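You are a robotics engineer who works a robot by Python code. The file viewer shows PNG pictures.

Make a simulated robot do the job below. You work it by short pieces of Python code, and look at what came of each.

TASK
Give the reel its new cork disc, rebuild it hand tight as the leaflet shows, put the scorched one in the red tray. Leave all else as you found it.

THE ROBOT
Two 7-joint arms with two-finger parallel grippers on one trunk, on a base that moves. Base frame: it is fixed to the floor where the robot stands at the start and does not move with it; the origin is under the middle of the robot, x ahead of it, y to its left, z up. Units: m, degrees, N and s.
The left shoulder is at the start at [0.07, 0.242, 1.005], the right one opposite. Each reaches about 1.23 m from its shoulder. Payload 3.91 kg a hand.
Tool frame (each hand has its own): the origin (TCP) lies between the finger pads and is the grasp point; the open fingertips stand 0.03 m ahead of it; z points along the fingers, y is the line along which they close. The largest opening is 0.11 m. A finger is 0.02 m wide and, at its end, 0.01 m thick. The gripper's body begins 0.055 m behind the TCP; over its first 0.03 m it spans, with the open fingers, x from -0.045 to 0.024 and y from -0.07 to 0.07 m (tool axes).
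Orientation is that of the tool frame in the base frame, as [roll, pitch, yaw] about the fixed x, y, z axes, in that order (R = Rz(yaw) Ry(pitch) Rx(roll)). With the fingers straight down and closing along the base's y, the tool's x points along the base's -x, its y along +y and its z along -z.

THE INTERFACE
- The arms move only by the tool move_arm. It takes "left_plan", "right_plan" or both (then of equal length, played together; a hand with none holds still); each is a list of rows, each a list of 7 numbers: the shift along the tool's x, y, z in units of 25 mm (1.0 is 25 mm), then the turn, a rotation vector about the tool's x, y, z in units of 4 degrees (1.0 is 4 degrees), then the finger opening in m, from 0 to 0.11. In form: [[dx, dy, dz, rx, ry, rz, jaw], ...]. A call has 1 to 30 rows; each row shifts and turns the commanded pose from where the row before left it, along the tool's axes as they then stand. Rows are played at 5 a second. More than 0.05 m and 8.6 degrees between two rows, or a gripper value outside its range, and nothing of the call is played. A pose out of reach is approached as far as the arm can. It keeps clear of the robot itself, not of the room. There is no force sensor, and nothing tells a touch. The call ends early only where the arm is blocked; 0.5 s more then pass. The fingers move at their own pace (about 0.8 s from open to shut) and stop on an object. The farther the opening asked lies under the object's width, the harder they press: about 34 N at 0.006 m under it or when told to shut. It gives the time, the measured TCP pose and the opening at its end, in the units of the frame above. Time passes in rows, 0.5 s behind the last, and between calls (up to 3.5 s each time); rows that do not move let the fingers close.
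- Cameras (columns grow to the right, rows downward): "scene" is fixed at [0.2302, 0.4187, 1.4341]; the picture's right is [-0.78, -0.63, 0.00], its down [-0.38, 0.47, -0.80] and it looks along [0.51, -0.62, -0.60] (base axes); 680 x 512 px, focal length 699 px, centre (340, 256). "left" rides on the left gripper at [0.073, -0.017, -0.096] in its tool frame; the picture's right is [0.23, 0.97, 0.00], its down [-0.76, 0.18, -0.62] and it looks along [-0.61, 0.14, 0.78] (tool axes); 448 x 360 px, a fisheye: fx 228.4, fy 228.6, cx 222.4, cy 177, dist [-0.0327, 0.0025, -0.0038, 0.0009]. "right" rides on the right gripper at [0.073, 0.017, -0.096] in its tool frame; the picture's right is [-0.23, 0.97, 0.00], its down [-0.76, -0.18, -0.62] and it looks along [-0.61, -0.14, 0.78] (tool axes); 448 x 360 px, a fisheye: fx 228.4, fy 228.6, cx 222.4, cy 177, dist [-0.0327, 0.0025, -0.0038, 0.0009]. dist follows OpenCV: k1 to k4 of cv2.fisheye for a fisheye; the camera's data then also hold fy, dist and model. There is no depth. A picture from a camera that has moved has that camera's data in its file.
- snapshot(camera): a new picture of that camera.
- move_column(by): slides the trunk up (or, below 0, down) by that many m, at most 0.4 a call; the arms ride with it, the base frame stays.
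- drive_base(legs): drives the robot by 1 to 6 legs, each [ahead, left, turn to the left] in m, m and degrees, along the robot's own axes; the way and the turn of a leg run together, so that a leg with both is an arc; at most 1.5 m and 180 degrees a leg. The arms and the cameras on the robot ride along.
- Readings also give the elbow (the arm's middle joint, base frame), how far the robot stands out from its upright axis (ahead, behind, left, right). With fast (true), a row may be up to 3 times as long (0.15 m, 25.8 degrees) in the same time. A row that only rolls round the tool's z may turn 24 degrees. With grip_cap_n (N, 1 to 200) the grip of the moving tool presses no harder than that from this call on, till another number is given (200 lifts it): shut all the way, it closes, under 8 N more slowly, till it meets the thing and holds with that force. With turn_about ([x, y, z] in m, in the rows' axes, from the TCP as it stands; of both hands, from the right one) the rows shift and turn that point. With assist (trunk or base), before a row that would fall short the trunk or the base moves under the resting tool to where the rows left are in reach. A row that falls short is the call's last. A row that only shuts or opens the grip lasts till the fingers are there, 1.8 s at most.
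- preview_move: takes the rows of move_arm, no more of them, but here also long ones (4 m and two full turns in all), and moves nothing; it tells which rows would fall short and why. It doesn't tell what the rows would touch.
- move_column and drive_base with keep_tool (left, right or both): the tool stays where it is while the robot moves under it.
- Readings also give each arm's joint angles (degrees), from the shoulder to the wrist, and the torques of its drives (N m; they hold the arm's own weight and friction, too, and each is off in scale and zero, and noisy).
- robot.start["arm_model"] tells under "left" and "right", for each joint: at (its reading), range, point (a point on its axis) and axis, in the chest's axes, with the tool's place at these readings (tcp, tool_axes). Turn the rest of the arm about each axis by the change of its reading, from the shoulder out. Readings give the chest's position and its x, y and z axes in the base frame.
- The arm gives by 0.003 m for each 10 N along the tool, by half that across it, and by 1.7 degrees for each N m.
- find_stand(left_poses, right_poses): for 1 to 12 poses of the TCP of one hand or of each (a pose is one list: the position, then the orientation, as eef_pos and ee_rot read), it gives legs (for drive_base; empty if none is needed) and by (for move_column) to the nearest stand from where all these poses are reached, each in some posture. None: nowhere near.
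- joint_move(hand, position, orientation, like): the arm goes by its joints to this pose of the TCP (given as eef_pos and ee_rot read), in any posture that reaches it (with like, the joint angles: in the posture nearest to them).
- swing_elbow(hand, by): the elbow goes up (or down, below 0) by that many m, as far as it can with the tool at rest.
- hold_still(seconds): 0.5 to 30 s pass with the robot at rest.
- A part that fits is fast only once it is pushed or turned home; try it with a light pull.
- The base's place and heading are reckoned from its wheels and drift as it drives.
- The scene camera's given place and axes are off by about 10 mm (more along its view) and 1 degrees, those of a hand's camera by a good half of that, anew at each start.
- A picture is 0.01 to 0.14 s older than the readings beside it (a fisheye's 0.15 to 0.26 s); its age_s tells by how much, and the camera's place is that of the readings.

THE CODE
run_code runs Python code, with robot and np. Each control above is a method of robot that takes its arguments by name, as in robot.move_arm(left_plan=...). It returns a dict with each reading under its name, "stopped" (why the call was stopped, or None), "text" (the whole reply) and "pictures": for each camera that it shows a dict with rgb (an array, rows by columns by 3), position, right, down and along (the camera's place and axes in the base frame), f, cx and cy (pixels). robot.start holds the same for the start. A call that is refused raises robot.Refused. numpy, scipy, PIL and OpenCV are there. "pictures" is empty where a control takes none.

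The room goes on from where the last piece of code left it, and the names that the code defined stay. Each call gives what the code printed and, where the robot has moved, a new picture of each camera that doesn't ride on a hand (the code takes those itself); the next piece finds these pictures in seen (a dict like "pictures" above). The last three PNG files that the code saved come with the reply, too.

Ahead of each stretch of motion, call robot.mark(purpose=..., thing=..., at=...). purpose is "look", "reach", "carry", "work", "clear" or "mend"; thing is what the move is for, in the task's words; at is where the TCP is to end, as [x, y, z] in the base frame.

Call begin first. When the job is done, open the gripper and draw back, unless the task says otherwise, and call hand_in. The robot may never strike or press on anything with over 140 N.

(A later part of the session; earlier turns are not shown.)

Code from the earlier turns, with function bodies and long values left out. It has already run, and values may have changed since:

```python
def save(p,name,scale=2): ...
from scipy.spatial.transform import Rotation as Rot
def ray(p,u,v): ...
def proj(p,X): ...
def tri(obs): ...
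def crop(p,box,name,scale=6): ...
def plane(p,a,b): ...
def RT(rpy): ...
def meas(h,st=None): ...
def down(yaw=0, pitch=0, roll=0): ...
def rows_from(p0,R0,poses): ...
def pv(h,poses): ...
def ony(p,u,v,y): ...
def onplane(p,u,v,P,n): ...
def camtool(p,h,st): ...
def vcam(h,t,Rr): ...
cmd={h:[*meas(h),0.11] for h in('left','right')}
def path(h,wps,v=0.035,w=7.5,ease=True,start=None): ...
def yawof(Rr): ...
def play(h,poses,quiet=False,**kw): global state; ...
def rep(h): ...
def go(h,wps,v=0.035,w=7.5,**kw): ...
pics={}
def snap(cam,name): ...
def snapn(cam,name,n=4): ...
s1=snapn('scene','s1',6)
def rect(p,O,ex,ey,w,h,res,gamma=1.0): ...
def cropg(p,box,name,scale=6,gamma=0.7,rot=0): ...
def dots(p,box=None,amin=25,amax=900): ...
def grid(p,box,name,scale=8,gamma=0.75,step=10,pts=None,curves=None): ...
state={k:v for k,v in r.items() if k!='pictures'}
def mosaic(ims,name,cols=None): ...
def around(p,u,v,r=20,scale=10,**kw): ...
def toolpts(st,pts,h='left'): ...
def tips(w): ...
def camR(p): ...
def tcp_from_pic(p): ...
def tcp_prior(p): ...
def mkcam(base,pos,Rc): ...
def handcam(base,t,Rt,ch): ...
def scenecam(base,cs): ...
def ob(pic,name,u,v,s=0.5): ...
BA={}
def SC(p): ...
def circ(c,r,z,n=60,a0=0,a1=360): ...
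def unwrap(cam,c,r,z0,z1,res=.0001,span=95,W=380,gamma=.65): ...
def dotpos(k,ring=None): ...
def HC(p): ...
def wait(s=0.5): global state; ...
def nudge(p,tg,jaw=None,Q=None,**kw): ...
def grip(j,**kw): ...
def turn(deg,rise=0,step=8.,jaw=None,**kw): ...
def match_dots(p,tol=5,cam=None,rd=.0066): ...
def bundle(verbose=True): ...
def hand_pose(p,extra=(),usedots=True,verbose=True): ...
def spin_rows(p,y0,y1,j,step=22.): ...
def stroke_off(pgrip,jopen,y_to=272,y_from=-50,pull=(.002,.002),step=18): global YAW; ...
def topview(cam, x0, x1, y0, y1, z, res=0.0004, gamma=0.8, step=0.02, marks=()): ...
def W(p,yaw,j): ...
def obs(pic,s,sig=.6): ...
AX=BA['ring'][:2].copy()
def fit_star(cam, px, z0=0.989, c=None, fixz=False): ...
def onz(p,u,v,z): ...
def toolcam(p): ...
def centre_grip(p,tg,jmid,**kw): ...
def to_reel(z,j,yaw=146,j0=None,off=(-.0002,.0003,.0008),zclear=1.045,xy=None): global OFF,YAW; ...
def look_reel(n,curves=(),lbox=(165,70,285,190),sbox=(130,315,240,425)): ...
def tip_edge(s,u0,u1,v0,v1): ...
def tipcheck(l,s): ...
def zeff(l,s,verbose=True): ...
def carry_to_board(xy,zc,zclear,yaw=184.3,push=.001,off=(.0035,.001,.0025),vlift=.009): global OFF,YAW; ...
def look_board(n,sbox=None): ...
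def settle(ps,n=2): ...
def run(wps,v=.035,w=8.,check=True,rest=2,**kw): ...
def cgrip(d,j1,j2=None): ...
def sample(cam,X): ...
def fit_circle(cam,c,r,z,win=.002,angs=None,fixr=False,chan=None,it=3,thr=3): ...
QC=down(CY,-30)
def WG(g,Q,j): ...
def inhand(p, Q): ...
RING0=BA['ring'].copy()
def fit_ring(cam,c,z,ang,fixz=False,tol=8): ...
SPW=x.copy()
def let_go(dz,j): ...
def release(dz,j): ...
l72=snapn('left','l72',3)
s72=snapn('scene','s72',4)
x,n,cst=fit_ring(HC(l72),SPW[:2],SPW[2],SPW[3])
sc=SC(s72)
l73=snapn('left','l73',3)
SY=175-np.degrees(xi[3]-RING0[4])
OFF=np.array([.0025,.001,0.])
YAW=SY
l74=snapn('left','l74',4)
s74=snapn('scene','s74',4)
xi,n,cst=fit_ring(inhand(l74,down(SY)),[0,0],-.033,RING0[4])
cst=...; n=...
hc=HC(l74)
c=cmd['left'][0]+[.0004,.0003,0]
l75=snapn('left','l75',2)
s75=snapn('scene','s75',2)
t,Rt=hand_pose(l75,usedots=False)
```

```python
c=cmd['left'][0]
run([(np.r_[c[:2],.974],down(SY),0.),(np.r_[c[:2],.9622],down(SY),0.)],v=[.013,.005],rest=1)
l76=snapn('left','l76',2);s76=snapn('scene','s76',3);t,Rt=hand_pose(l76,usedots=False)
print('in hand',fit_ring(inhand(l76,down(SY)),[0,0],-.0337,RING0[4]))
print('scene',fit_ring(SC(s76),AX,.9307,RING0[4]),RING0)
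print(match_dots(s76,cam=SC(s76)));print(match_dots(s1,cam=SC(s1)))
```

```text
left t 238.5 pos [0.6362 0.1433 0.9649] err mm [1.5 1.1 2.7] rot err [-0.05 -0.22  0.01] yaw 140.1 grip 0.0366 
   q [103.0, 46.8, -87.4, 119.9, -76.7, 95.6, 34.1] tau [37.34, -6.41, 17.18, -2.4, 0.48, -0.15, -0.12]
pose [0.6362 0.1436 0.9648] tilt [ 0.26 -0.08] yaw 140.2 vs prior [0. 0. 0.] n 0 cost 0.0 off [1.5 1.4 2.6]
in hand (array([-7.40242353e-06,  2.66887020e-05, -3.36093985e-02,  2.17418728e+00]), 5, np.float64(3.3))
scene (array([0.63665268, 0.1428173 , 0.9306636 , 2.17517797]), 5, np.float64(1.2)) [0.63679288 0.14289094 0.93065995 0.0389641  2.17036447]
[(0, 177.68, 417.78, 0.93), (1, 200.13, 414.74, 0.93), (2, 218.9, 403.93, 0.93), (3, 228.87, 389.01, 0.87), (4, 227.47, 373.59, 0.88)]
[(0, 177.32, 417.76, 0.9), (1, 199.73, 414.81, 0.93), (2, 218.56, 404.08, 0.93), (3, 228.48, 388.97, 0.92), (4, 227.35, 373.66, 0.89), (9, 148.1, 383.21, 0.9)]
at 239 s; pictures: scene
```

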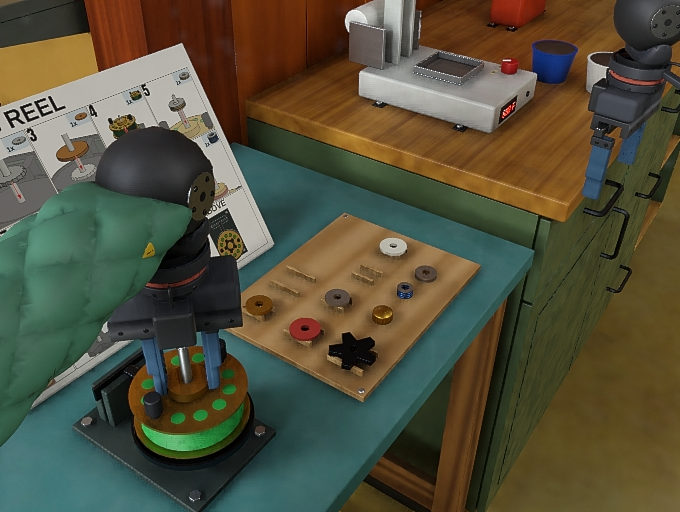

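```python
PART={ # r, thickness, support z, seat (bottom z on the reel), picture after release
'thrust bearing':dict(r=.0148,h=.007,sup=.8468,seat=.9407,pic='l52'),
'white washer':dict(r=.019,h=.004,sup=.8548,seat=.9478,pic='l48'),
'steel washer':dict(r=.016,h=.004,sup=.8548,seat=.9519,pic='l44'),
'red washer':dict(r=.019,h=.004,sup=.8548,seat=.956,pic='l40'),
'gold washer':dict(r=.017,h=.0045,sup=.8548,seat=.960,pic='l36'),
'spring':dict(r=.0103,h=.0115,sup=.8468,seat=.9645,pic='l30')}
def part_xy(cam,c,P,ztop,yaw,win=.003):
    h=fit_circle(cam,c,.005,ztop,win=win)
    o=fit_circle(cam,h[0],P['r'],ztop,win=.0015,angs=yaw+np.r_[-55:56:4])
    o2=fit_circle(cam,h[0],P['r'],ztop,win=.0015,angs=yaw+np.r_[-55:56:4],fixr=True)
    return h,o2
for k,P in PART.items():
    p=pics[P['pic']];t,Rt=hand_pose(p,usedots=False,verbose=False)
    h,o=part_xy(HC(p),t[:2],P,P['sup']+P['h'],184.3);P['xy']=h[0];print(k,t.round(4),h[0].round(4),round(h[1],4),o[0].round(4))
let_go(.001,.052)
s77=snapn('scene','s77',3);xr,n,cst=fit_ring(SC(s77),AX,.9307,RING0[4],fixz=True);print(xr,n,cst)
def fetch(name,ztip,jaw,off=(.0025,.0015,0.),zclear=1.04):
    global OFF,YAW
    P=PART[name];xy=P['xy'];c=cmd['left'][0];y0=YAW;j0=cmd['left'][2];OFF=np.array(off);z=ztip+.03
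    robot.mark(purpose='reach',thing=name,at=[*xy,z])
    mid=.7*AX+.3*xy;mid2=.12*AX+.88*xy;yaw=184.3
    run([(np.r_[c[:2],zclear],down(y0),j0),W([*mid,zclear+.005],y0+(yaw-y0)*.3,.5*(j0+jaw)),W([*mid2,.955],y0+(yaw-y0)*.85,jaw),W([*xy,z+.025],yaw,jaw),W([*xy,z],yaw,jaw)],v=[.02,.04,.04,.03,.011]);YAW=yaw
    l=snapn('left','lf_'+name,3);t,Rt=hand_pose(l,usedots=False)
    h,o=part_xy(HC(l),xy,P,P['sup']+P['h'],yaw);print('hole-TCP',((h[0]-t[:2])*1e3).round(1),'r',round(h[1],4),'rim-TCP',((o[0]-t[:2])*1e3).round(1),'tip z',round(t[2]-.03,4))
    return l,t,h,o
l,t,h,o=fetch('thrust bearing',.8495,.044)
grid(l,(160,80,290,190),'b.png',6,.8,curves=[proj(HC(l),circ(h[0],h[1],.8538)),proj(HC(l),circ(o[0],o[1],.8538))]);
```

```text
thrust bearing [ 0.6114 -0.2427  0.8768] [ 0.6117 -0.2421] 0.0051 [ 0.6114 -0.2421]
white washer [ 0.6779 -0.2583  0.884 ] [ 0.6766 -0.2584] 0.0052 [ 0.6766 -0.2583]
steel washer [ 0.6655 -0.1208  0.8825] [ 0.6649 -0.1207] 0.0052 [ 0.6647 -0.1206]
red washer [ 0.6612 -0.0488  0.8817] [ 0.6605 -0.0485] 0.0052 [ 0.6608 -0.0486]
gold washer [ 0.7317 -0.0459  0.883 ] [ 0.7312 -0.0459] 0.0052 [ 0.7309 -0.0459]
spring [ 0.6108 -0.1918  0.8774] [ 0.6111 -0.1924] 0.0052 [ 0.6107 -0.1926]
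[0.63636021 0.14318787 0.93070001 2.17884266] 4 0.4
left t 243.6 pos [ 0.6118 -0.2442  0.8784] err mm [ 2.6 -0.6 -1.1] rot err [-0.   0.  -0.1] yaw -175.8 grip 0.0447 
   q [103.6, 5.6, -96.4, 100.5, -78.0, 82.3, 97.7] tau [46.72, 1.82, 20.28, -1.98, 0.36, -0.12, -0.1]
pose [ 0.6122 -0.2442  0.8785] tilt [ 0.02 -0.05] yaw -175.8 vs prior [0. 0. 0.] n 0 cost 0.0 off [ 3.  -0.7 -1. ]
hole-TCP [-1.   1.9] r 0.0051 rim-TCP [-1.4  1.8] tip z 0.8485
at 244 s; pictures: scene, b.png
```

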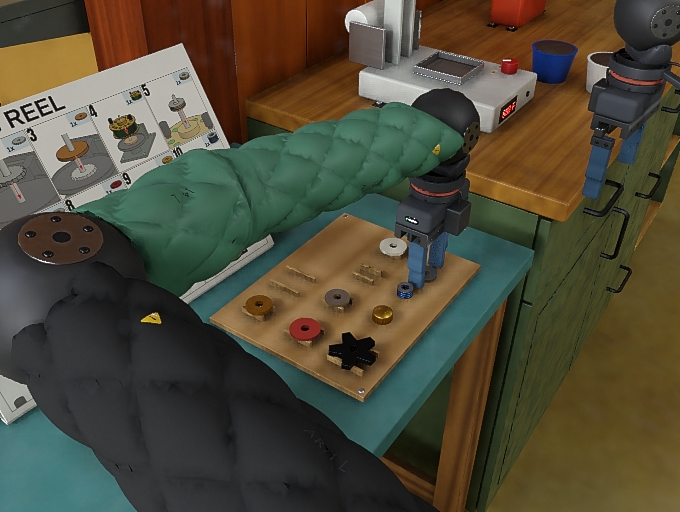

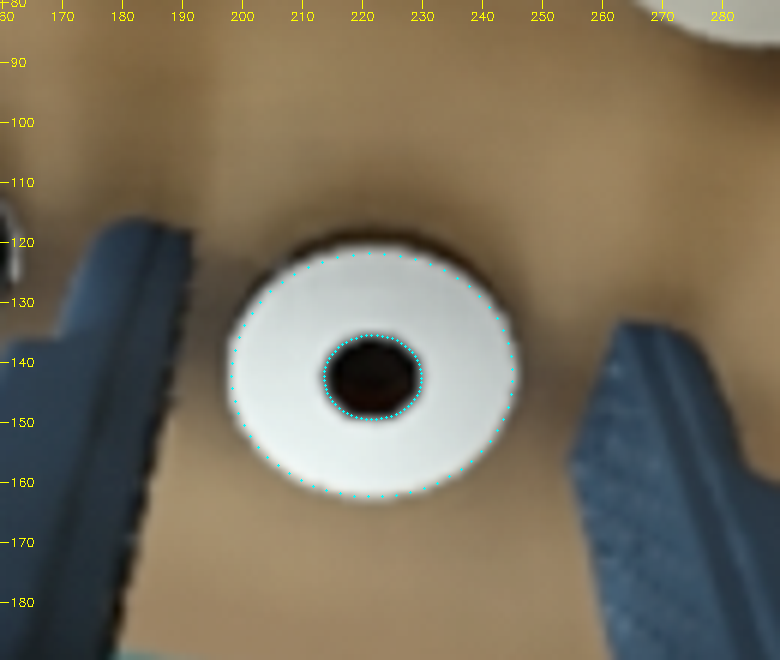

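```python
print(state['left_elbow'])
BA['ring']=np.array([xr[0],xr[1],RING0[2],RING0[3],xr[3]])
def take(name,t,h,dz,jmid):
    P=PART[name]
    cgrip(np.r_[h[0]-t[:2],dz],jmid,jmid)
    l=snapn('left','lg_'+name,3);t,Rt=hand_pose(l,usedots=False)
    P['dz']=t[2]-P['sup']   # TCP above the part's bottom
    hh,o=part_xy(inhand(l,down(0)),[0,0],P,P['h']-P['dz'],0);P['ih']=hh[0]
    print('dz',round(P['dz'],4),'in hand hole',(hh[0]*1e3).round(1),round(hh[1],4),'rim',(o[0]*1e3).round(1))
    return l
def hover(name,yaw=146,off=(.0022,.0007,0.),gap=.006):
    global OFF,YAW
    P=PART[name];c=cmd['left'][0];y0=YAW;OFF=np.array(off);z=.9955+gap+P['dz']
    xy=AX-Rot.from_euler('z',yaw,degrees=True).apply([*P['ih'],0])[:2]
    robot.mark(purpose='carry',thing=name,at=[*xy,P['seat']+P['dz']])
    m1=c[:2]*.88+xy*.12;m2=c[:2]*.3+xy*.7;m3=c[:2]*.05+xy*.95
    run([(c+[0,0,.022],down(y0),0.),W([*m1,.97],y0+(yaw-y0)*.2,0.),W([*m2,z+.02],y0+(yaw-y0)*.7,0.),W([*m3,z+.018],yaw,0.),W([*xy,z+.01],yaw,0.),W([*xy,z],yaw,0.)],v=[.015,.035,.035,.035,.015,.007]);YAW=yaw
    return sight(name)
def sight(name,tag='h'):
    P=PART[name]
    l=snapn('left','l'+tag+'_'+name,3);s=snapn('scene','s'+tag+'_'+name,3)
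    xr,n,cst=fit_ring(SC(s),BA['ring'][:2],RING0[2],BA['ring'][4],fixz=True)
    if n>=4 and cst<5: BA['ring']=np.array([xr[0],xr[1],RING0[2],RING0[3],xr[3]])
    t,Rt=hand_pose(l);zt=t[2]-P['dz']+P['h']
    g=t[:2]+Rot.from_euler('z',YAW,degrees=True).apply([*P['ih'],0])[:2]
    h,o=part_xy(HC(l),g,P,zt,YAW,win=.002);so=fit_circle(SC(s),o[0],P['r'],zt,win=.0015,angs=np.r_[-85:15:4],fixr=True)
    print('ring',xr.round(4),n,'| hole-AX',((h[0]-AX)*1e3).round(1),round(h[1],4),'rim-AX',((o[0]-AX)*1e3).round(1),'grip-AX',((g-AX)*1e3).round(1),'scene-AX',((so[0]-AX)*1e3).round(1),'bottom z',round(zt-P['h'],4))
    mosaic([grid(l,(165,55,285,190),None,6,.7,curves=[proj(HC(l),circ(h[0],h[1],zt)),proj(HC(l),circ(o[0],o[1],zt))]),grid(s,(130,290,240,405),None,7,.6,curves=[proj(SC(s),circ(AX,P['r'],zt))])],'b.png')
    return l,s,t,h,o
take('thrust bearing',t,h,.0005,.038)
l,s,t,h,o=hover('thrust bearing')
```

```text
[0.5987, 0.2577, 1.128]
left t 244.6 pos [ 0.6115 -0.2423  0.8794] err mm [ 3.3 -0.6 -0.6] rot err [ 0.09  0.11 -0.1 ] yaw -175.8 grip 0.0268 
   q [103.6, 5.8, -96.4, 100.8, -77.8, 82.4, 97.7] tau [46.83, 1.86, 20.14, -1.74, 0.44, -0.04, -0.06]
pose [ 0.611  -0.2423  0.8794] tilt [-0.09  0.05] yaw -175.7 vs prior [0. 0. 0.] n 0 cost 0.0 off [ 2.9 -0.6 -0.6]
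dz 0.0326 in hand hole [0.1 0. ] 0.0052 rim [0.6 0.1]
left t 248.7 pos [0.6366 0.1419 1.0348] err mm [ 1.9 -0.3  0.7] rot err [0.08 0.3  0.2 ] yaw 146.2 grip 0.0268 
   q [107.3, 45.6, -84.9, 116.7, -71.2, 99.8, 39.4] tau [39.69, -7.23, 18.25, -3.41, 0.48, -0.13, -0.07]
pose [0.6371 0.1426 1.0346] tilt [-0.22  0.08] yaw 146.2 vs prior [0.4 0.  0.4] n 7 cost 0.6 off [2.4 0.4 0.5]
ring [0.6364 0.1431 0.9307 2.1782] 8 | hole-AX [ 0.2 -0.3] 0.0053 rim-AX [-0.2  0. ] grip-AX [ 0.2 -0.3] scene-AX [ 1.1 -0.5] bottom z 1.002
at 249 s; pictures: scene, b.png
```

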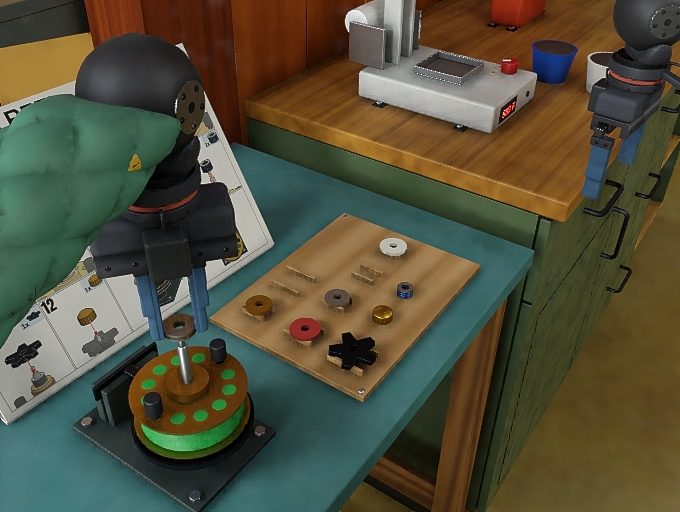

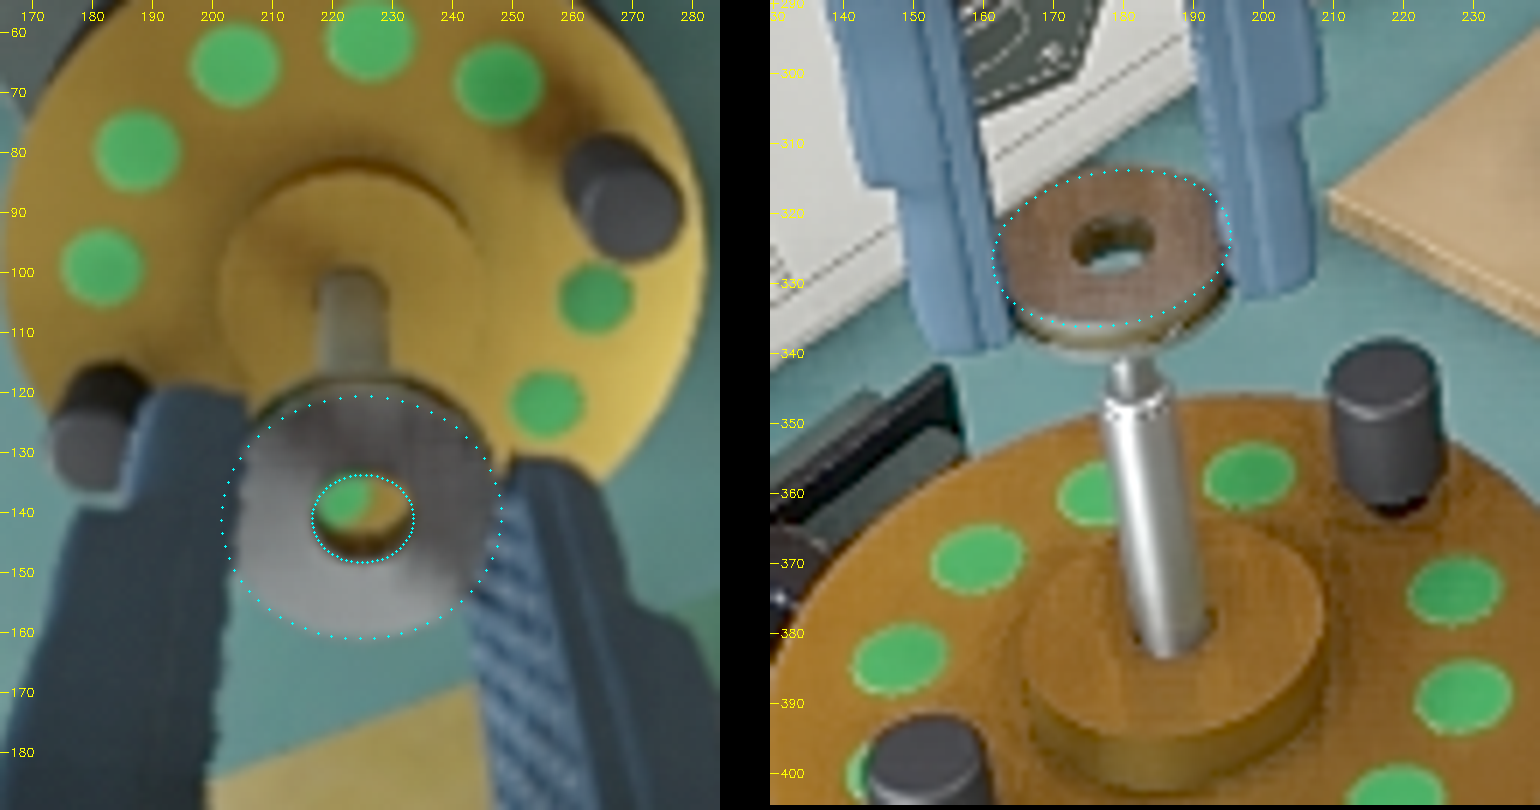

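```python
def thread(name,t,d,press=.0015):
    P=PART[name];Q=cmd['left'][1];c=cmd['left'][0]+[d[0],d[1],0];offz=t[2]-cmd['left'][0][2]
    z1=.976+P['dz'];z2=P['seat']+P['dz']
    run([(c+[0,0,-.003],Q,0.),(np.r_[c[:2],z1-offz],Q,0.)],v=.005,rest=1,check=False)
    l=snapn('left','lt_'+name,2);t1,_=hand_pose(l)
    hh,o=part_xy(inhand(l,down(0)),P['ih'],P,P['h']-P['dz'],0)
    o=fit_circle(inhand(l,down(0)),P['ih'],P['r'],P['h']-P['dz'],win=.002,angs=np.r_[-55:56:4],fixr=True)
    print('past shoulder: z over aim',round((t1[2]-z1)*1e3,1),'rim in hand',(o[0]*1e3).round(1))
    if t1[2]-z1<2.0e-3 and np.hypot(*(o[0]-P['ih']))<.002:
        c=cmd['left'][0];offz=t1[2]-c[2]
        run([(np.r_[c[:2],min(z2+.006,z1-.001)-offz],Q,0.),(np.r_[c[:2],z2-offz-press],Q,0.)],v=[.012,.005],rest=1,check=False)
    l=snapn('left','ls_'+name,3);s=snapn('scene','ss_'+name,3);t2,_=hand_pose(l);zt=t2[2]-P['dz']+P['h']
    print('bottom z',round(t2[2]-P['dz'],4),'seat',P['seat'])
    zs=P['seat']+P['h']
    mosaic([grid(l,(165,70,285,190),None,6,.7,curves=[proj(HC(l),circ(AX,P['r'],zs))]),grid(s,(130,315,240,420),None,7,.6,curves=[proj(SC(s),circ(AX,P['r'],zs))])],'b.png')
    return t2
t2=thread('thrust bearing',t,AX-h[0])
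```

```text
left t 251.0 pos [0.6347 0.143  1.0082] err mm [0.3 0.6 0.1] rot err [-0.08 -0.3   0.1 ] yaw 146.1 grip 0.0268 
   q [105.5, 46.3, -85.5, 118.4, -73.5, 98.1, 39.9] tau [38.67, -8.12, 18.21, -1.85, 1.38, 0.31, -0.01]
pose [0.6356 0.1428 1.0081] tilt [ 0.4  -0.03] yaw 146.2 vs prior [ 0.8 -0.7  0.5] n 5 cost 1.7 off [ 1.1  0.4 -0.1]
past shoulder: z over aim -0.5 rim in hand [ 0.5 -0. ]
left t 252.2 pos [0.6346 0.1445 0.9732] err mm [0.2 2.1 1.3] rot err [-0.17 -0.25  0.1 ] yaw 146.1 grip 0.0268 
   q [104.1, 46.8, -87.5, 119.5, -75.6, 95.9, 39.9] tau [37.91, -6.98, 17.18, -2.14, 0.71, -0.15, -0.12]
pose [0.6361 0.1431 0.9734] tilt [ 0.21 -0.16] yaw 146.3 vs prior [ 0.7 -1.   0.7] n 5 cost 2.0 off [1.6 0.6 1.5]
bottom z 0.9408 seat 0.9407
at 252 s; pictures: scene, b.png
```

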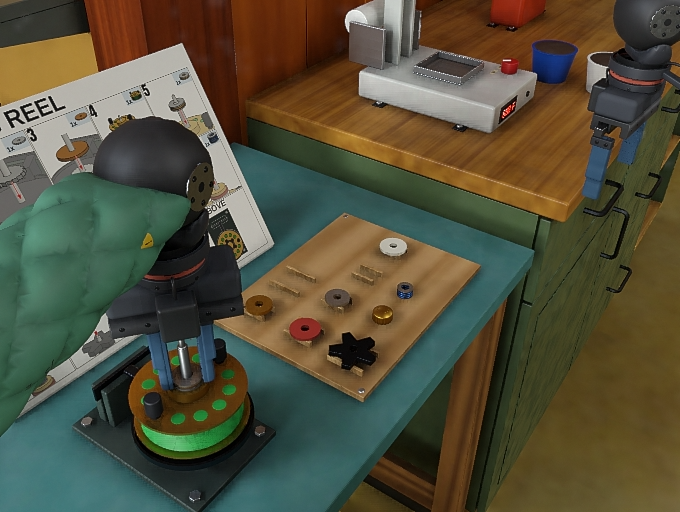

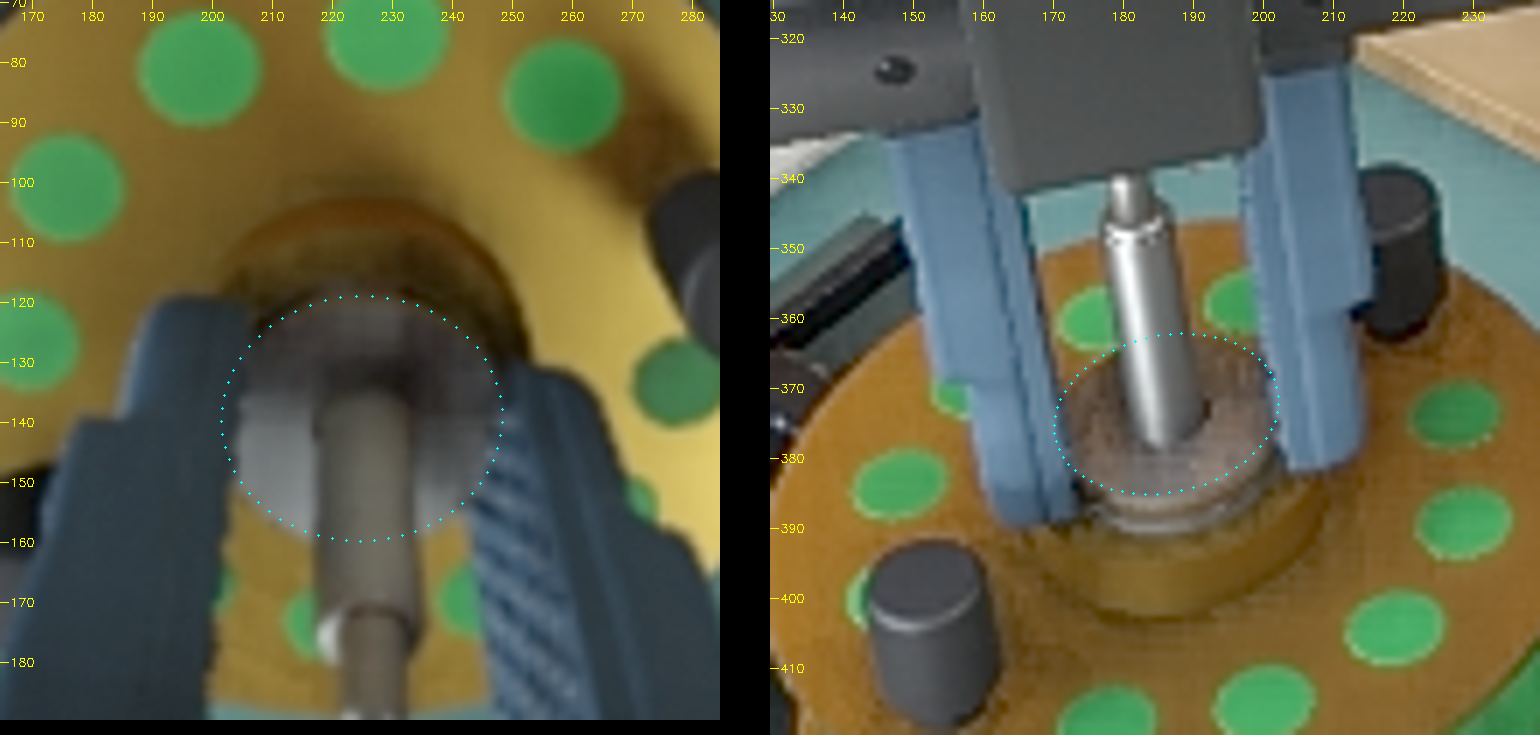

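```python
let_go(.0008,.044)
l,t,h,o=fetch('white washer',.8548,.051,off=(.003,-.0003,-.0006));print(state['left_elbow'])
grid(l,(160,80,290,190),'a.png',5,.8,curves=[proj(HC(l),circ(h[0],h[1],.8588)),proj(HC(l),circ(o[0],o[1],.8588))]);
```

```text
left t 257.4 pos [ 0.6754 -0.2582  0.8869] err mm [ 1.8 -0.1  1.5] rot err [-0. -0.  0.] yaw -175.7 grip 0.0498 
   q [102.2, 3.9, -95.5, 91.5, -78.2, 84.7, 90.8] tau [49.13, 0.8, 20.28, -2.08, 0.4, -0.06, -0.07]
pose [ 0.6756 -0.2577  0.8861] tilt [-0.02 -0.08] yaw -175.6 vs prior [0. 0. 0.] n 0 cost 0.0 off [2.  0.3 0.7]
hole-TCP [ 2.4 -0.8] r 0.0052 rim-TCP [ 2.8 -1. ] tip z 0.8561
[0.6011, 0.2428, 1.1187]
at 257 s; pictures: scene, a.png
```

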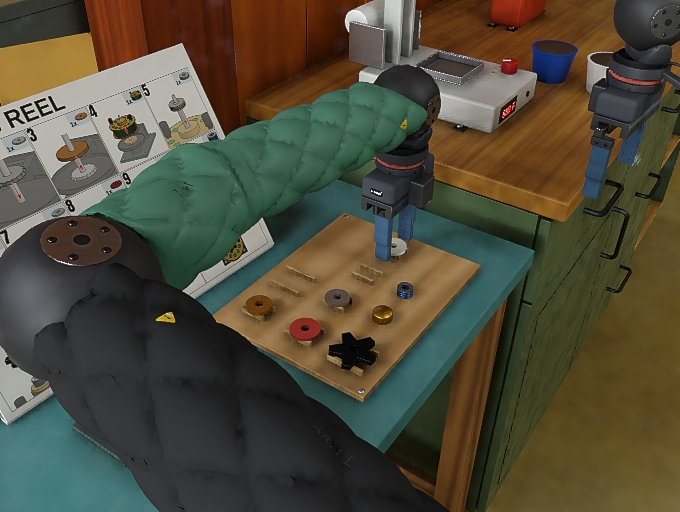

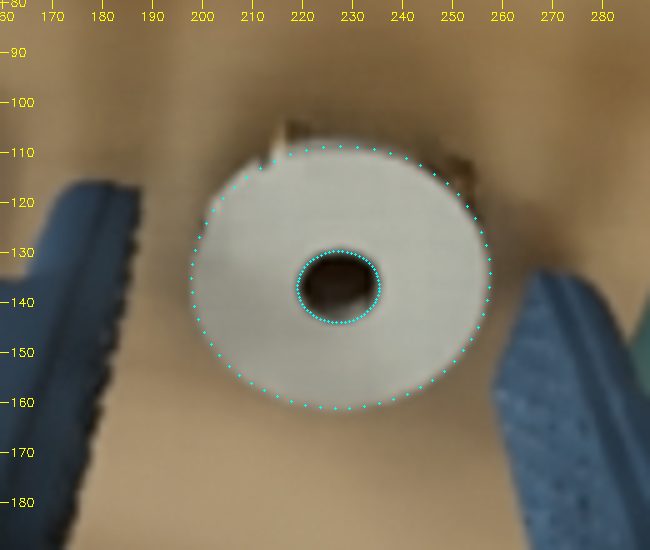

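```python
take('white washer',t,(h[0]-[.0004,0],),-.002,.045)
l,s,t,h,o=hover('white washer',off=(.0022,.0004,.0003))
```

```text
left t 258.9 pos [ 0.6779 -0.2591  0.8848] err mm [ 2.3 -0.3  1.4] rot err [-0.01  0.1   0.  ] yaw -175.7 grip 0.0355 
   q [102.0, 3.9, -95.6, 91.1, -78.3, 84.7, 90.6] tau [49.2, 1.67, 20.42, -1.77, 0.48, -0.12, -0.08]
pose [ 0.6787 -0.2578  0.8841] tilt [-0.1  -0.03] yaw -175.6 vs prior [0. 0. 0.] n 0 cost 0.0 off [3.1 1.  0.7]
dz 0.0293 in hand hole [ 0.7 -0.1] 0.0052 rim [0.5 0.1]
left t 263.0 pos [0.636  0.1425 1.0314] err mm [0.9 0.4 0.9] rot err [0.11 0.17 0.4 ] yaw 146.4 grip 0.0355 
   q [107.3, 45.7, -85.1, 117.1, -71.3, 99.5, 39.8] tau [39.64, -6.34, 18.51, -3.12, 0.46, -0.1, -0.04]
pose [0.6357 0.1412 1.0301] tilt [-0.14  0.08] yaw 146.4 vs prior [ 0.1 -1.  -0.4] n 5 cost 1.1 off [ 0.6 -0.9 -0.4]
ring [0.6364 0.1431 0.9307 2.1783] 8 | hole-AX [-1.6 -1.1] 0.0051 rim-AX [-1.7 -1.4] grip-AX [-1.6 -1.3] scene-AX [-2.3 -1. ] bottom z 1.0008
at 263 s; pictures: scene, b.png
```

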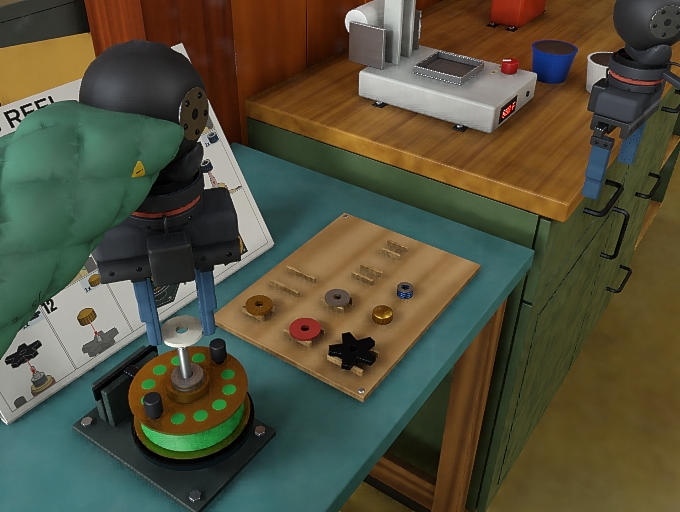

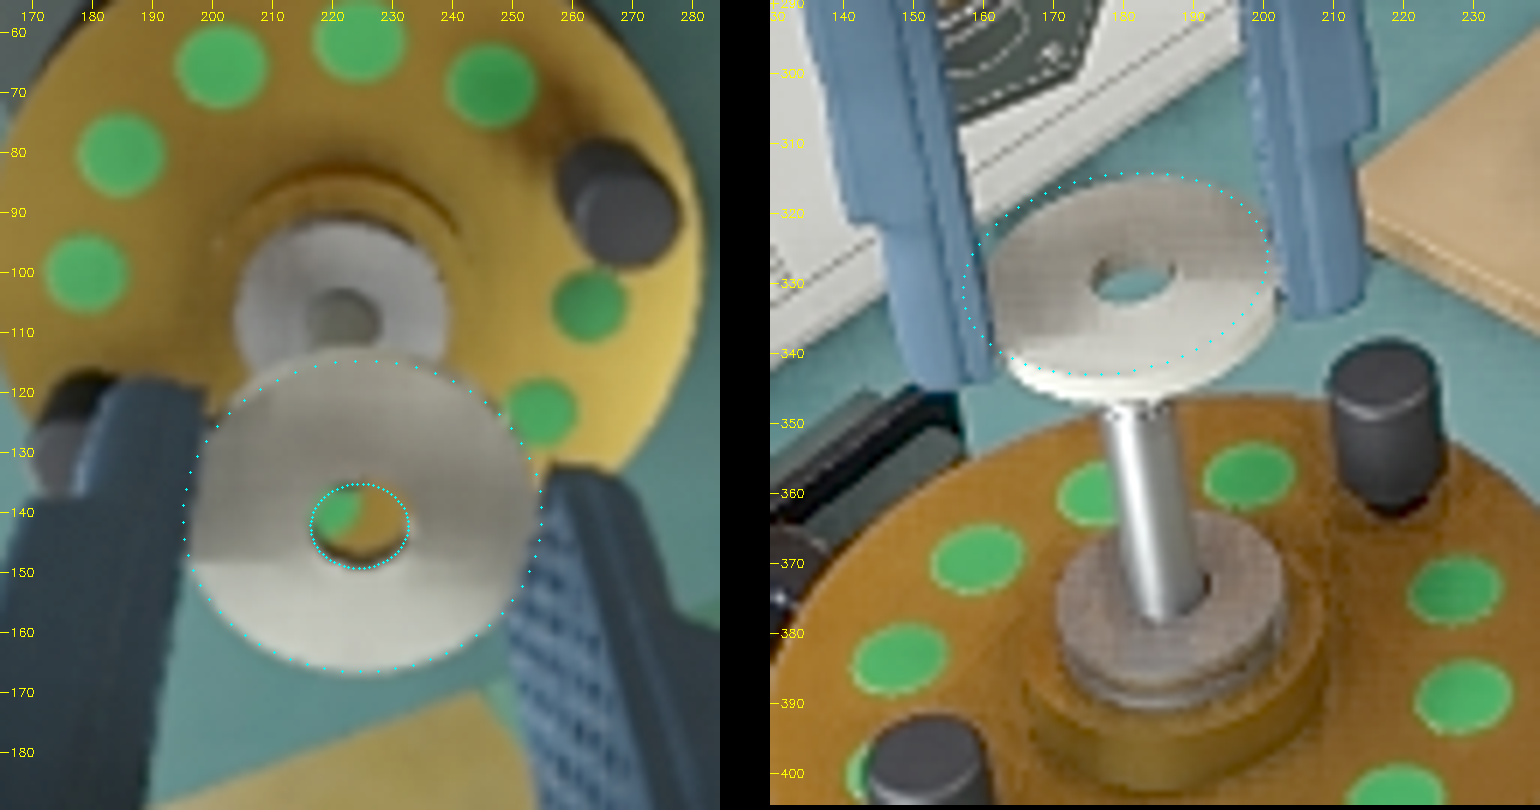

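```python
t2=thread('white washer',t,AX-h[0]+[.0004,0])
```

```text
left t 264.7 pos [0.6387 0.1424 1.0057] err mm [ 1.6 -0.7 -0.1] rot err [0.06 0.44 0.3 ] yaw 146.3 grip 0.0355 
   q [105.5, 46.0, -85.8, 117.7, -73.1, 98.4, 39.6] tau [38.69, -6.01, 17.53, -4.4, -0.58, -0.35, -0.06]
pose [0.6383 0.1423 1.0061] tilt [-0.37  0.06] yaw 146.4 vs prior [-0.4  0.1  0.4] n 5 cost 0.5 off [ 1.2 -0.9  0.4]
past shoulder: z over aim 0.8 rim in hand [0.6 0.1]
left t 266.0 pos [0.6395 0.1427 0.9771] err mm [ 2.4 -0.4  1.8] rot err [-0.11  0.19  0.3 ] yaw 146.3 grip 0.0343 
   q [104.0, 46.5, -87.3, 118.8, -75.4, 96.2, 39.6] tau [37.91, -2.52, 16.04, -3.5, -0.39, 0.72, -0.07]
pose [0.6395 0.1422 0.9774] tilt [-0.17 -0.1 ] yaw 146.3 vs prior [ 0.7 -0.3  0.2] n 4 cost 0.5 off [ 2.4 -1.   2.1]
bottom z 0.948 seat 0.9478
at 266 s; pictures: scene, b.png
```

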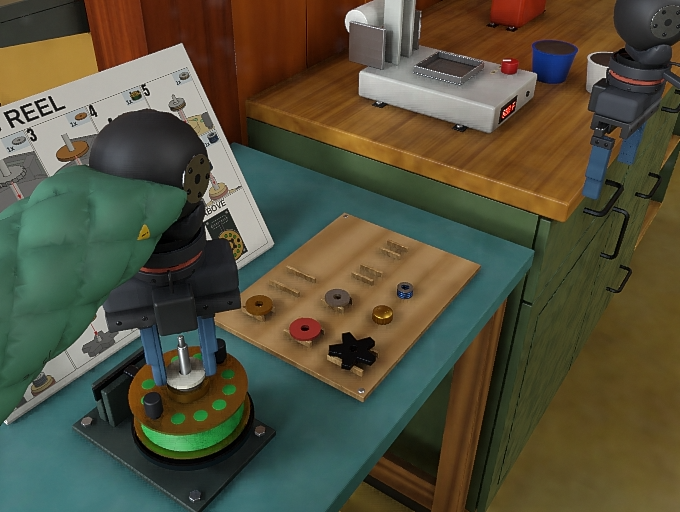

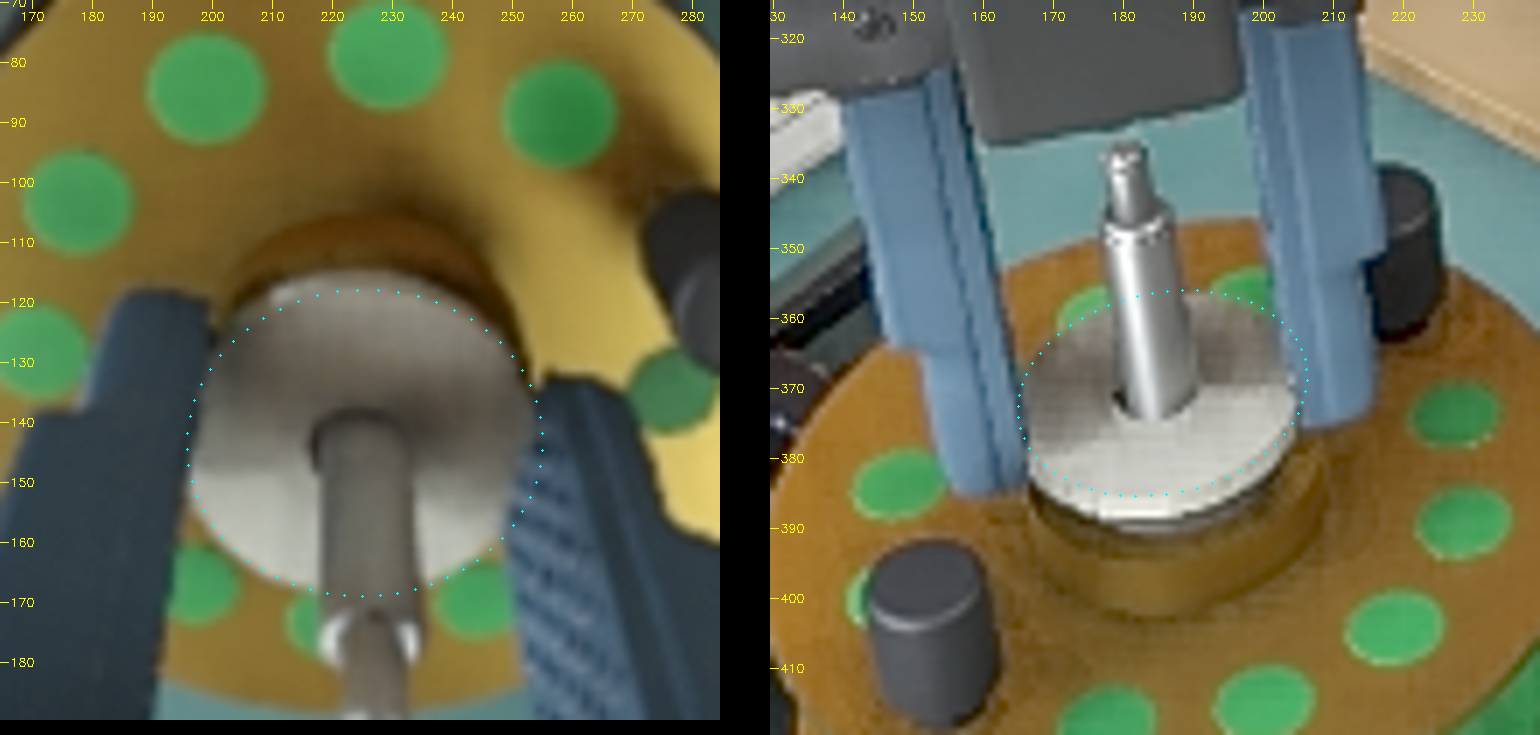

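```python
let_go(.0008,.051)
l,t,h,o=fetch('steel washer',.8556,.045,off=(.002,.0003,.0002))
s=snapn('scene','sx',3)
mosaic([grid(l,(160,80,290,190),None,5,.8,curves=[proj(HC(l),circ(h[0],h[1],.8588)),proj(HC(l),circ(o[0],o[1],.8588))]),grid(s,(150,325,220,400),None,7,.6)],'a.png')
print('hole world now',h[0].round(4),'before',PART['steel washer']['xy'].round(4))
```

```text
left t 270.5 pos [ 0.6656 -0.1206  0.8854] err mm [ 2.7  0.4 -0. ] rot err [-0.09 -0.11 -0.1 ] yaw -175.8 grip 0.0457 
   q [101.7, 18.4, -95.1, 105.0, -80.1, 85.5, 90.2] tau [47.66, -1.39, 19.97, -1.65, 0.44, -0.1, -0.1]
pose [ 0.6654 -0.1204  0.8845] tilt [ 0.12 -0.05] yaw -175.7 vs prior [0. 0. 0.] n 0 cost 0.0 off [ 2.5  0.6 -0.9]
hole-TCP [1.6 0.2] r 0.0051 rim-TCP [1.6 0. ] tip z 0.8545
hole world now [ 0.6671 -0.1202] before [ 0.6649 -0.1207]
at 271 s; pictures: scene, a.png
```

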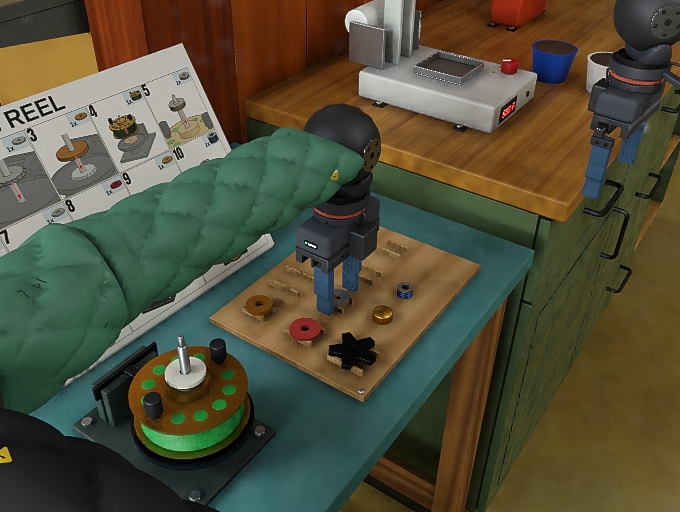

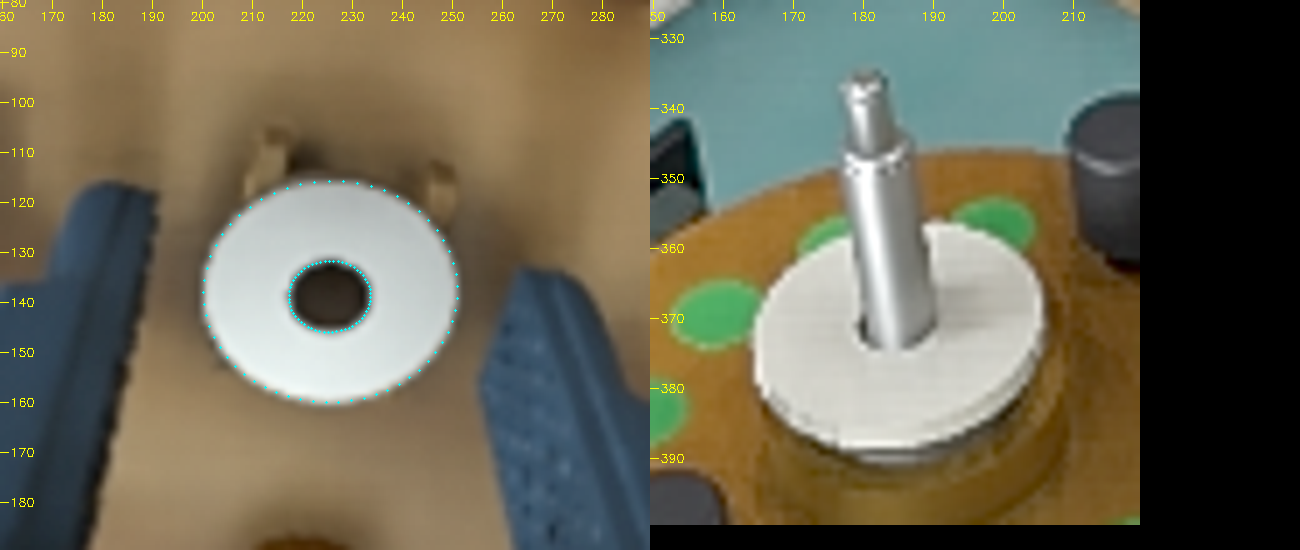

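```python
for n in('l43','l44','lf_steel washer'):
    p=pics[n]
    if 'T' not in p: hand_pose(p,usedots=False,verbose=False)
    f=fit_circle(HC(p),h[0],.016,.8588,win=.003,angs=np.r_[-55:56:3,125:236:3]);print(n,p['T'][0].round(4),f)
f=fit_circle(HC(pics['l41']),AX,.016,.956,win=.0015);print(f)
s=pics['sx'];print(tipcheck(l,s))
```

```text
l43 [ 0.6663 -0.1205  0.8864] (array([ 0.66634065, -0.12050261]), np.float64(0.01614476836639186), 74, 0.11937892066307687)
l44 [ 0.6655 -0.1208  0.8825] (array([ 0.66493991, -0.12072558]), np.float64(0.016201721329412503), 74, 0.1160877007568336)
lf_steel washer [ 0.6654 -0.1204  0.8845] (array([ 0.66699171, -0.1201956 ]), np.float64(0.015964534680085407), 74, 0.10360207446760694)
(array([0.63806192, 0.14352515]), np.float64(0.016829848769502703), 61, 0.24125138431596582)
[-0.17, -0.92]
at 271 s; pictures: none, as the robot has not moved
```

```python
ARC=np.r_[-55:56:3,125:236:3]
for k,n,dz in[('steel washer','l43',.0311),('red washer','l39',.0303),('gold washer','l35',.0317),('spring','l29',.0321)]:
    P=PART[k];f=fit_circle(inhand(pics[n],down(0)),[0,0],P['r'],P['h']-dz,angs=ARC);P['rref']=f[1];print(k,(f[0]*1e3).round(1),round(f[1],5),f[2:])
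def take(name,t,h,dz,jmid):
    P=PART[name]
    cgrip(np.r_[h[0]-t[:2],dz],jmid,jmid)
    l=snapn('left','lg_'+name,3);t,Rt=hand_pose(l,usedots=False)
    d1=t[2]-P['sup'];ic=inhand(l,down(0))
    f=fit_circle(ic,[0,0],P['r'],P['h']-d1,win=.003,angs=ARC);D=ic['position'][2]-(P['h']-d1);d2=d1+D*(P['rref']/f[1]-1)
    P['dz']=(d1+d2)/2 if abs(d1-d2)<.004 else d1
    hh,o=part_xy(ic,[0,0],P,P['h']-P['dz'],0);P['ih']=hh[0]
    print('dz by pose',round(d1,4),'by size',round(d2,4),'in hand hole',(hh[0]*1e3).round(1),round(hh[1],4),'rim',(o[0]*1e3).round(1))
    return l
take('steel washer',t,(h[0]-[.0009,0],),-.0003,.04)
l,s,t,h,o=hover('steel washer',off=(.0018,-.0002,0.))
```

```text
steel washer [-0.4 -0.2] 0.01607 (74, 0.14118127094213048)
red washer [ 0.3 -0.2] 0.01957 (71, 0.19811810849816244)
gold washer [0.2 0. ] 0.01708 (74, 0.11145100502732257)
spring [0.6 0. ] 0.01066 (74, 0.13691774765034123)
left t 272.0 pos [ 0.6665 -0.1197  0.8845] err mm [ 2.9  1.2 -0.6] rot err [ 0.   0.  -0.1] yaw -175.8 grip 0.0287 
   q [101.6, 18.4, -95.2, 104.9, -80.0, 85.6, 90.0] tau [48.85, -1.61, 20.51, -1.82, 0.51, 0.01, -0.12]
pose [ 0.6662 -0.1195  0.8841] tilt [-0.06  0.09] yaw -175.7 vs prior [0. 0. 0.] n 0 cost 0.0 off [ 2.6  1.3 -1. ]
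dz by pose 0.0293 by size 0.0298 in hand hole [0.7 0. ] 0.0052 rim [0.8 0.1]
left t 275.3 pos [0.6366 0.142  1.0339] err mm [ 1.  -0.7  2.8] rot err [-0.14 -0.03  0.3 ] yaw 146.3 grip 0.0287 
   q [106.9, 45.7, -84.3, 116.9, -71.5, 99.9, 39.7] tau [39.24, -7.46, 18.35, -3.49, 0.54, -0.11, -0.01]
pose [0.6372 0.1423 1.0334] tilt [ 0.05 -0.07] yaw 146.5 vs prior [ 0.6  0.2 -0.4] n 6 cost 0.9 off [ 1.6 -0.4  2.4]
ring [0.6364 0.1432 0.9307 2.1784] 6 | hole-AX [-0.  -0.2] 0.0054 rim-AX [-0.1 -0.3] grip-AX [-0.2 -0.2] scene-AX [0.9 0.5] bottom z 1.0039
at 275 s; pictures: scene, b.png
```

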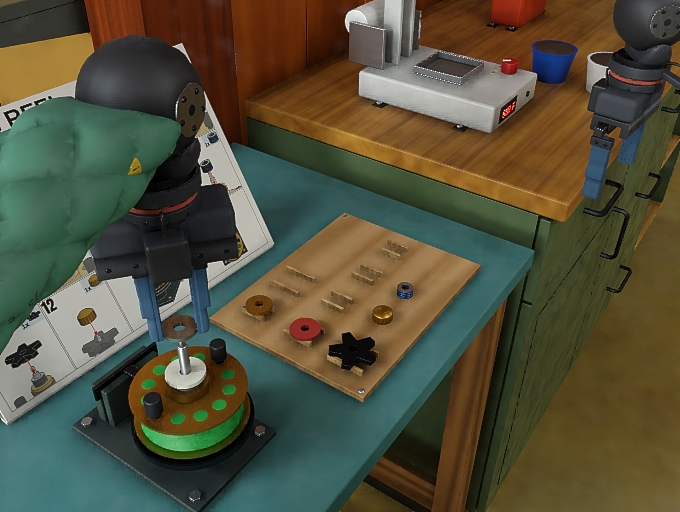

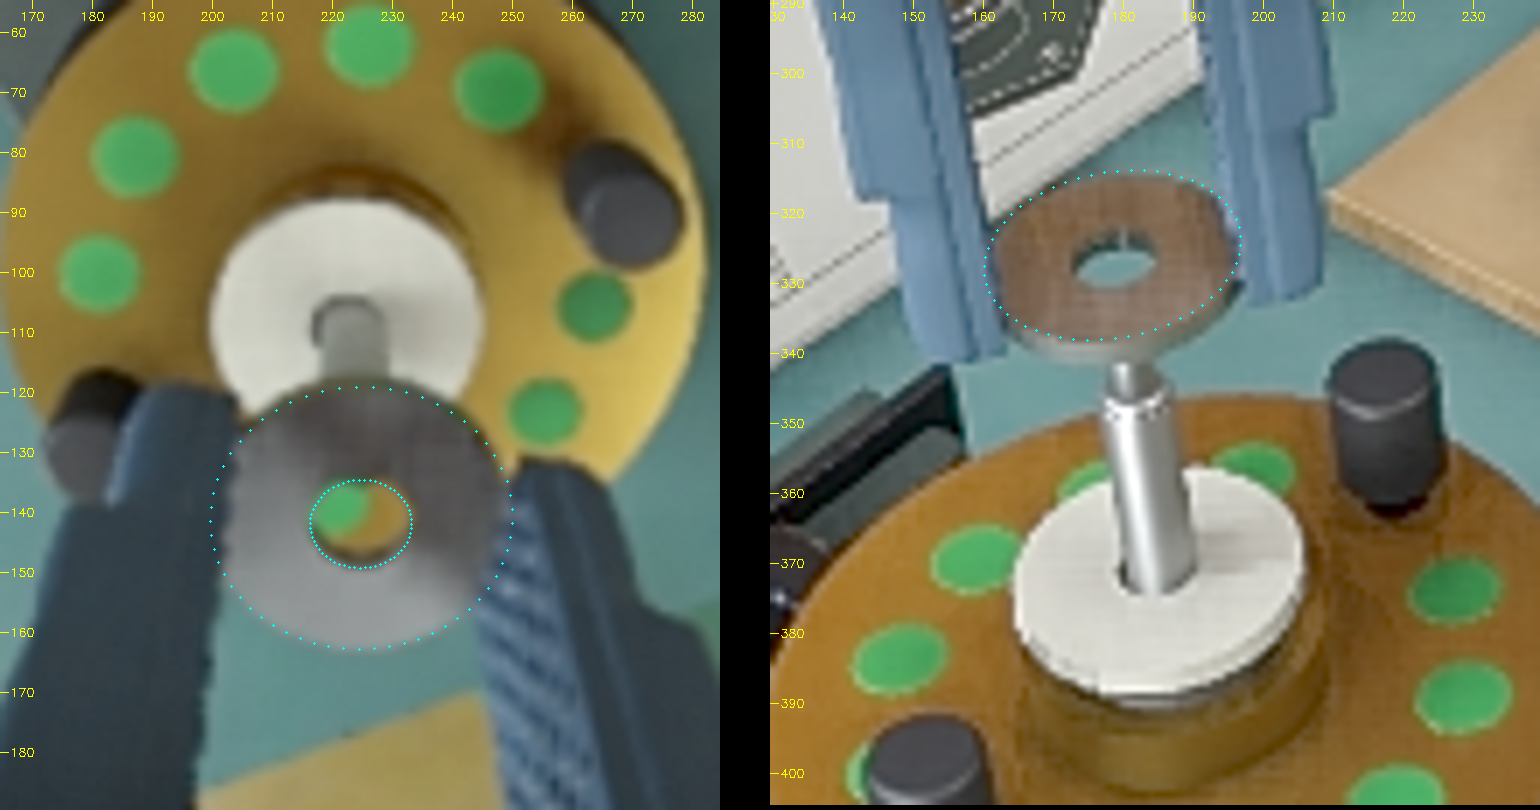

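```python
t2=thread('steel washer',t,AX-h[0],press=.0012)
```

```text
left t 277.1 pos [0.6375 0.1431 1.0054] err mm [1.9 0.2 2.2] rot err [-0.19 -0.11  0.3 ] yaw 146.3 grip 0.0287 
   q [105.5, 46.4, -85.8, 118.2, -73.5, 97.9, 39.8] tau [38.88, -4.66, 17.55, -2.36, 0.48, 0.56, -0.07]
pose [0.637  0.1432 1.0051] tilt [ 0.13 -0.21] yaw 146.4 vs prior [ 0.  -0.8  0.1] n 5 cost 0.5 off [1.4 0.2 1.9]
past shoulder: z over aim -0.5 rim in hand [0.6 0.1]
left t 278.2 pos [0.6376 0.1436 0.9828] err mm [2.  0.7 4.4] rot err [-0.08 -0.3   0.3 ] yaw 146.3 grip 0.0287 
   q [104.0, 46.5, -86.5, 119.0, -75.3, 96.9, 40.0] tau [34.82, -8.04, 14.67, -1.11, 0.8, -0.39, -0.13]
pose [0.6375 0.143  0.9825] tilt [ 0.29 -0.11] yaw 146.5 vs prior [-0.1 -0.2 -0. ] n 5 cost 0.3 off [1.9 0.1 4.1]
bottom z 0.9529 seat 0.9519
at 278 s; pictures: scene, b.png
```

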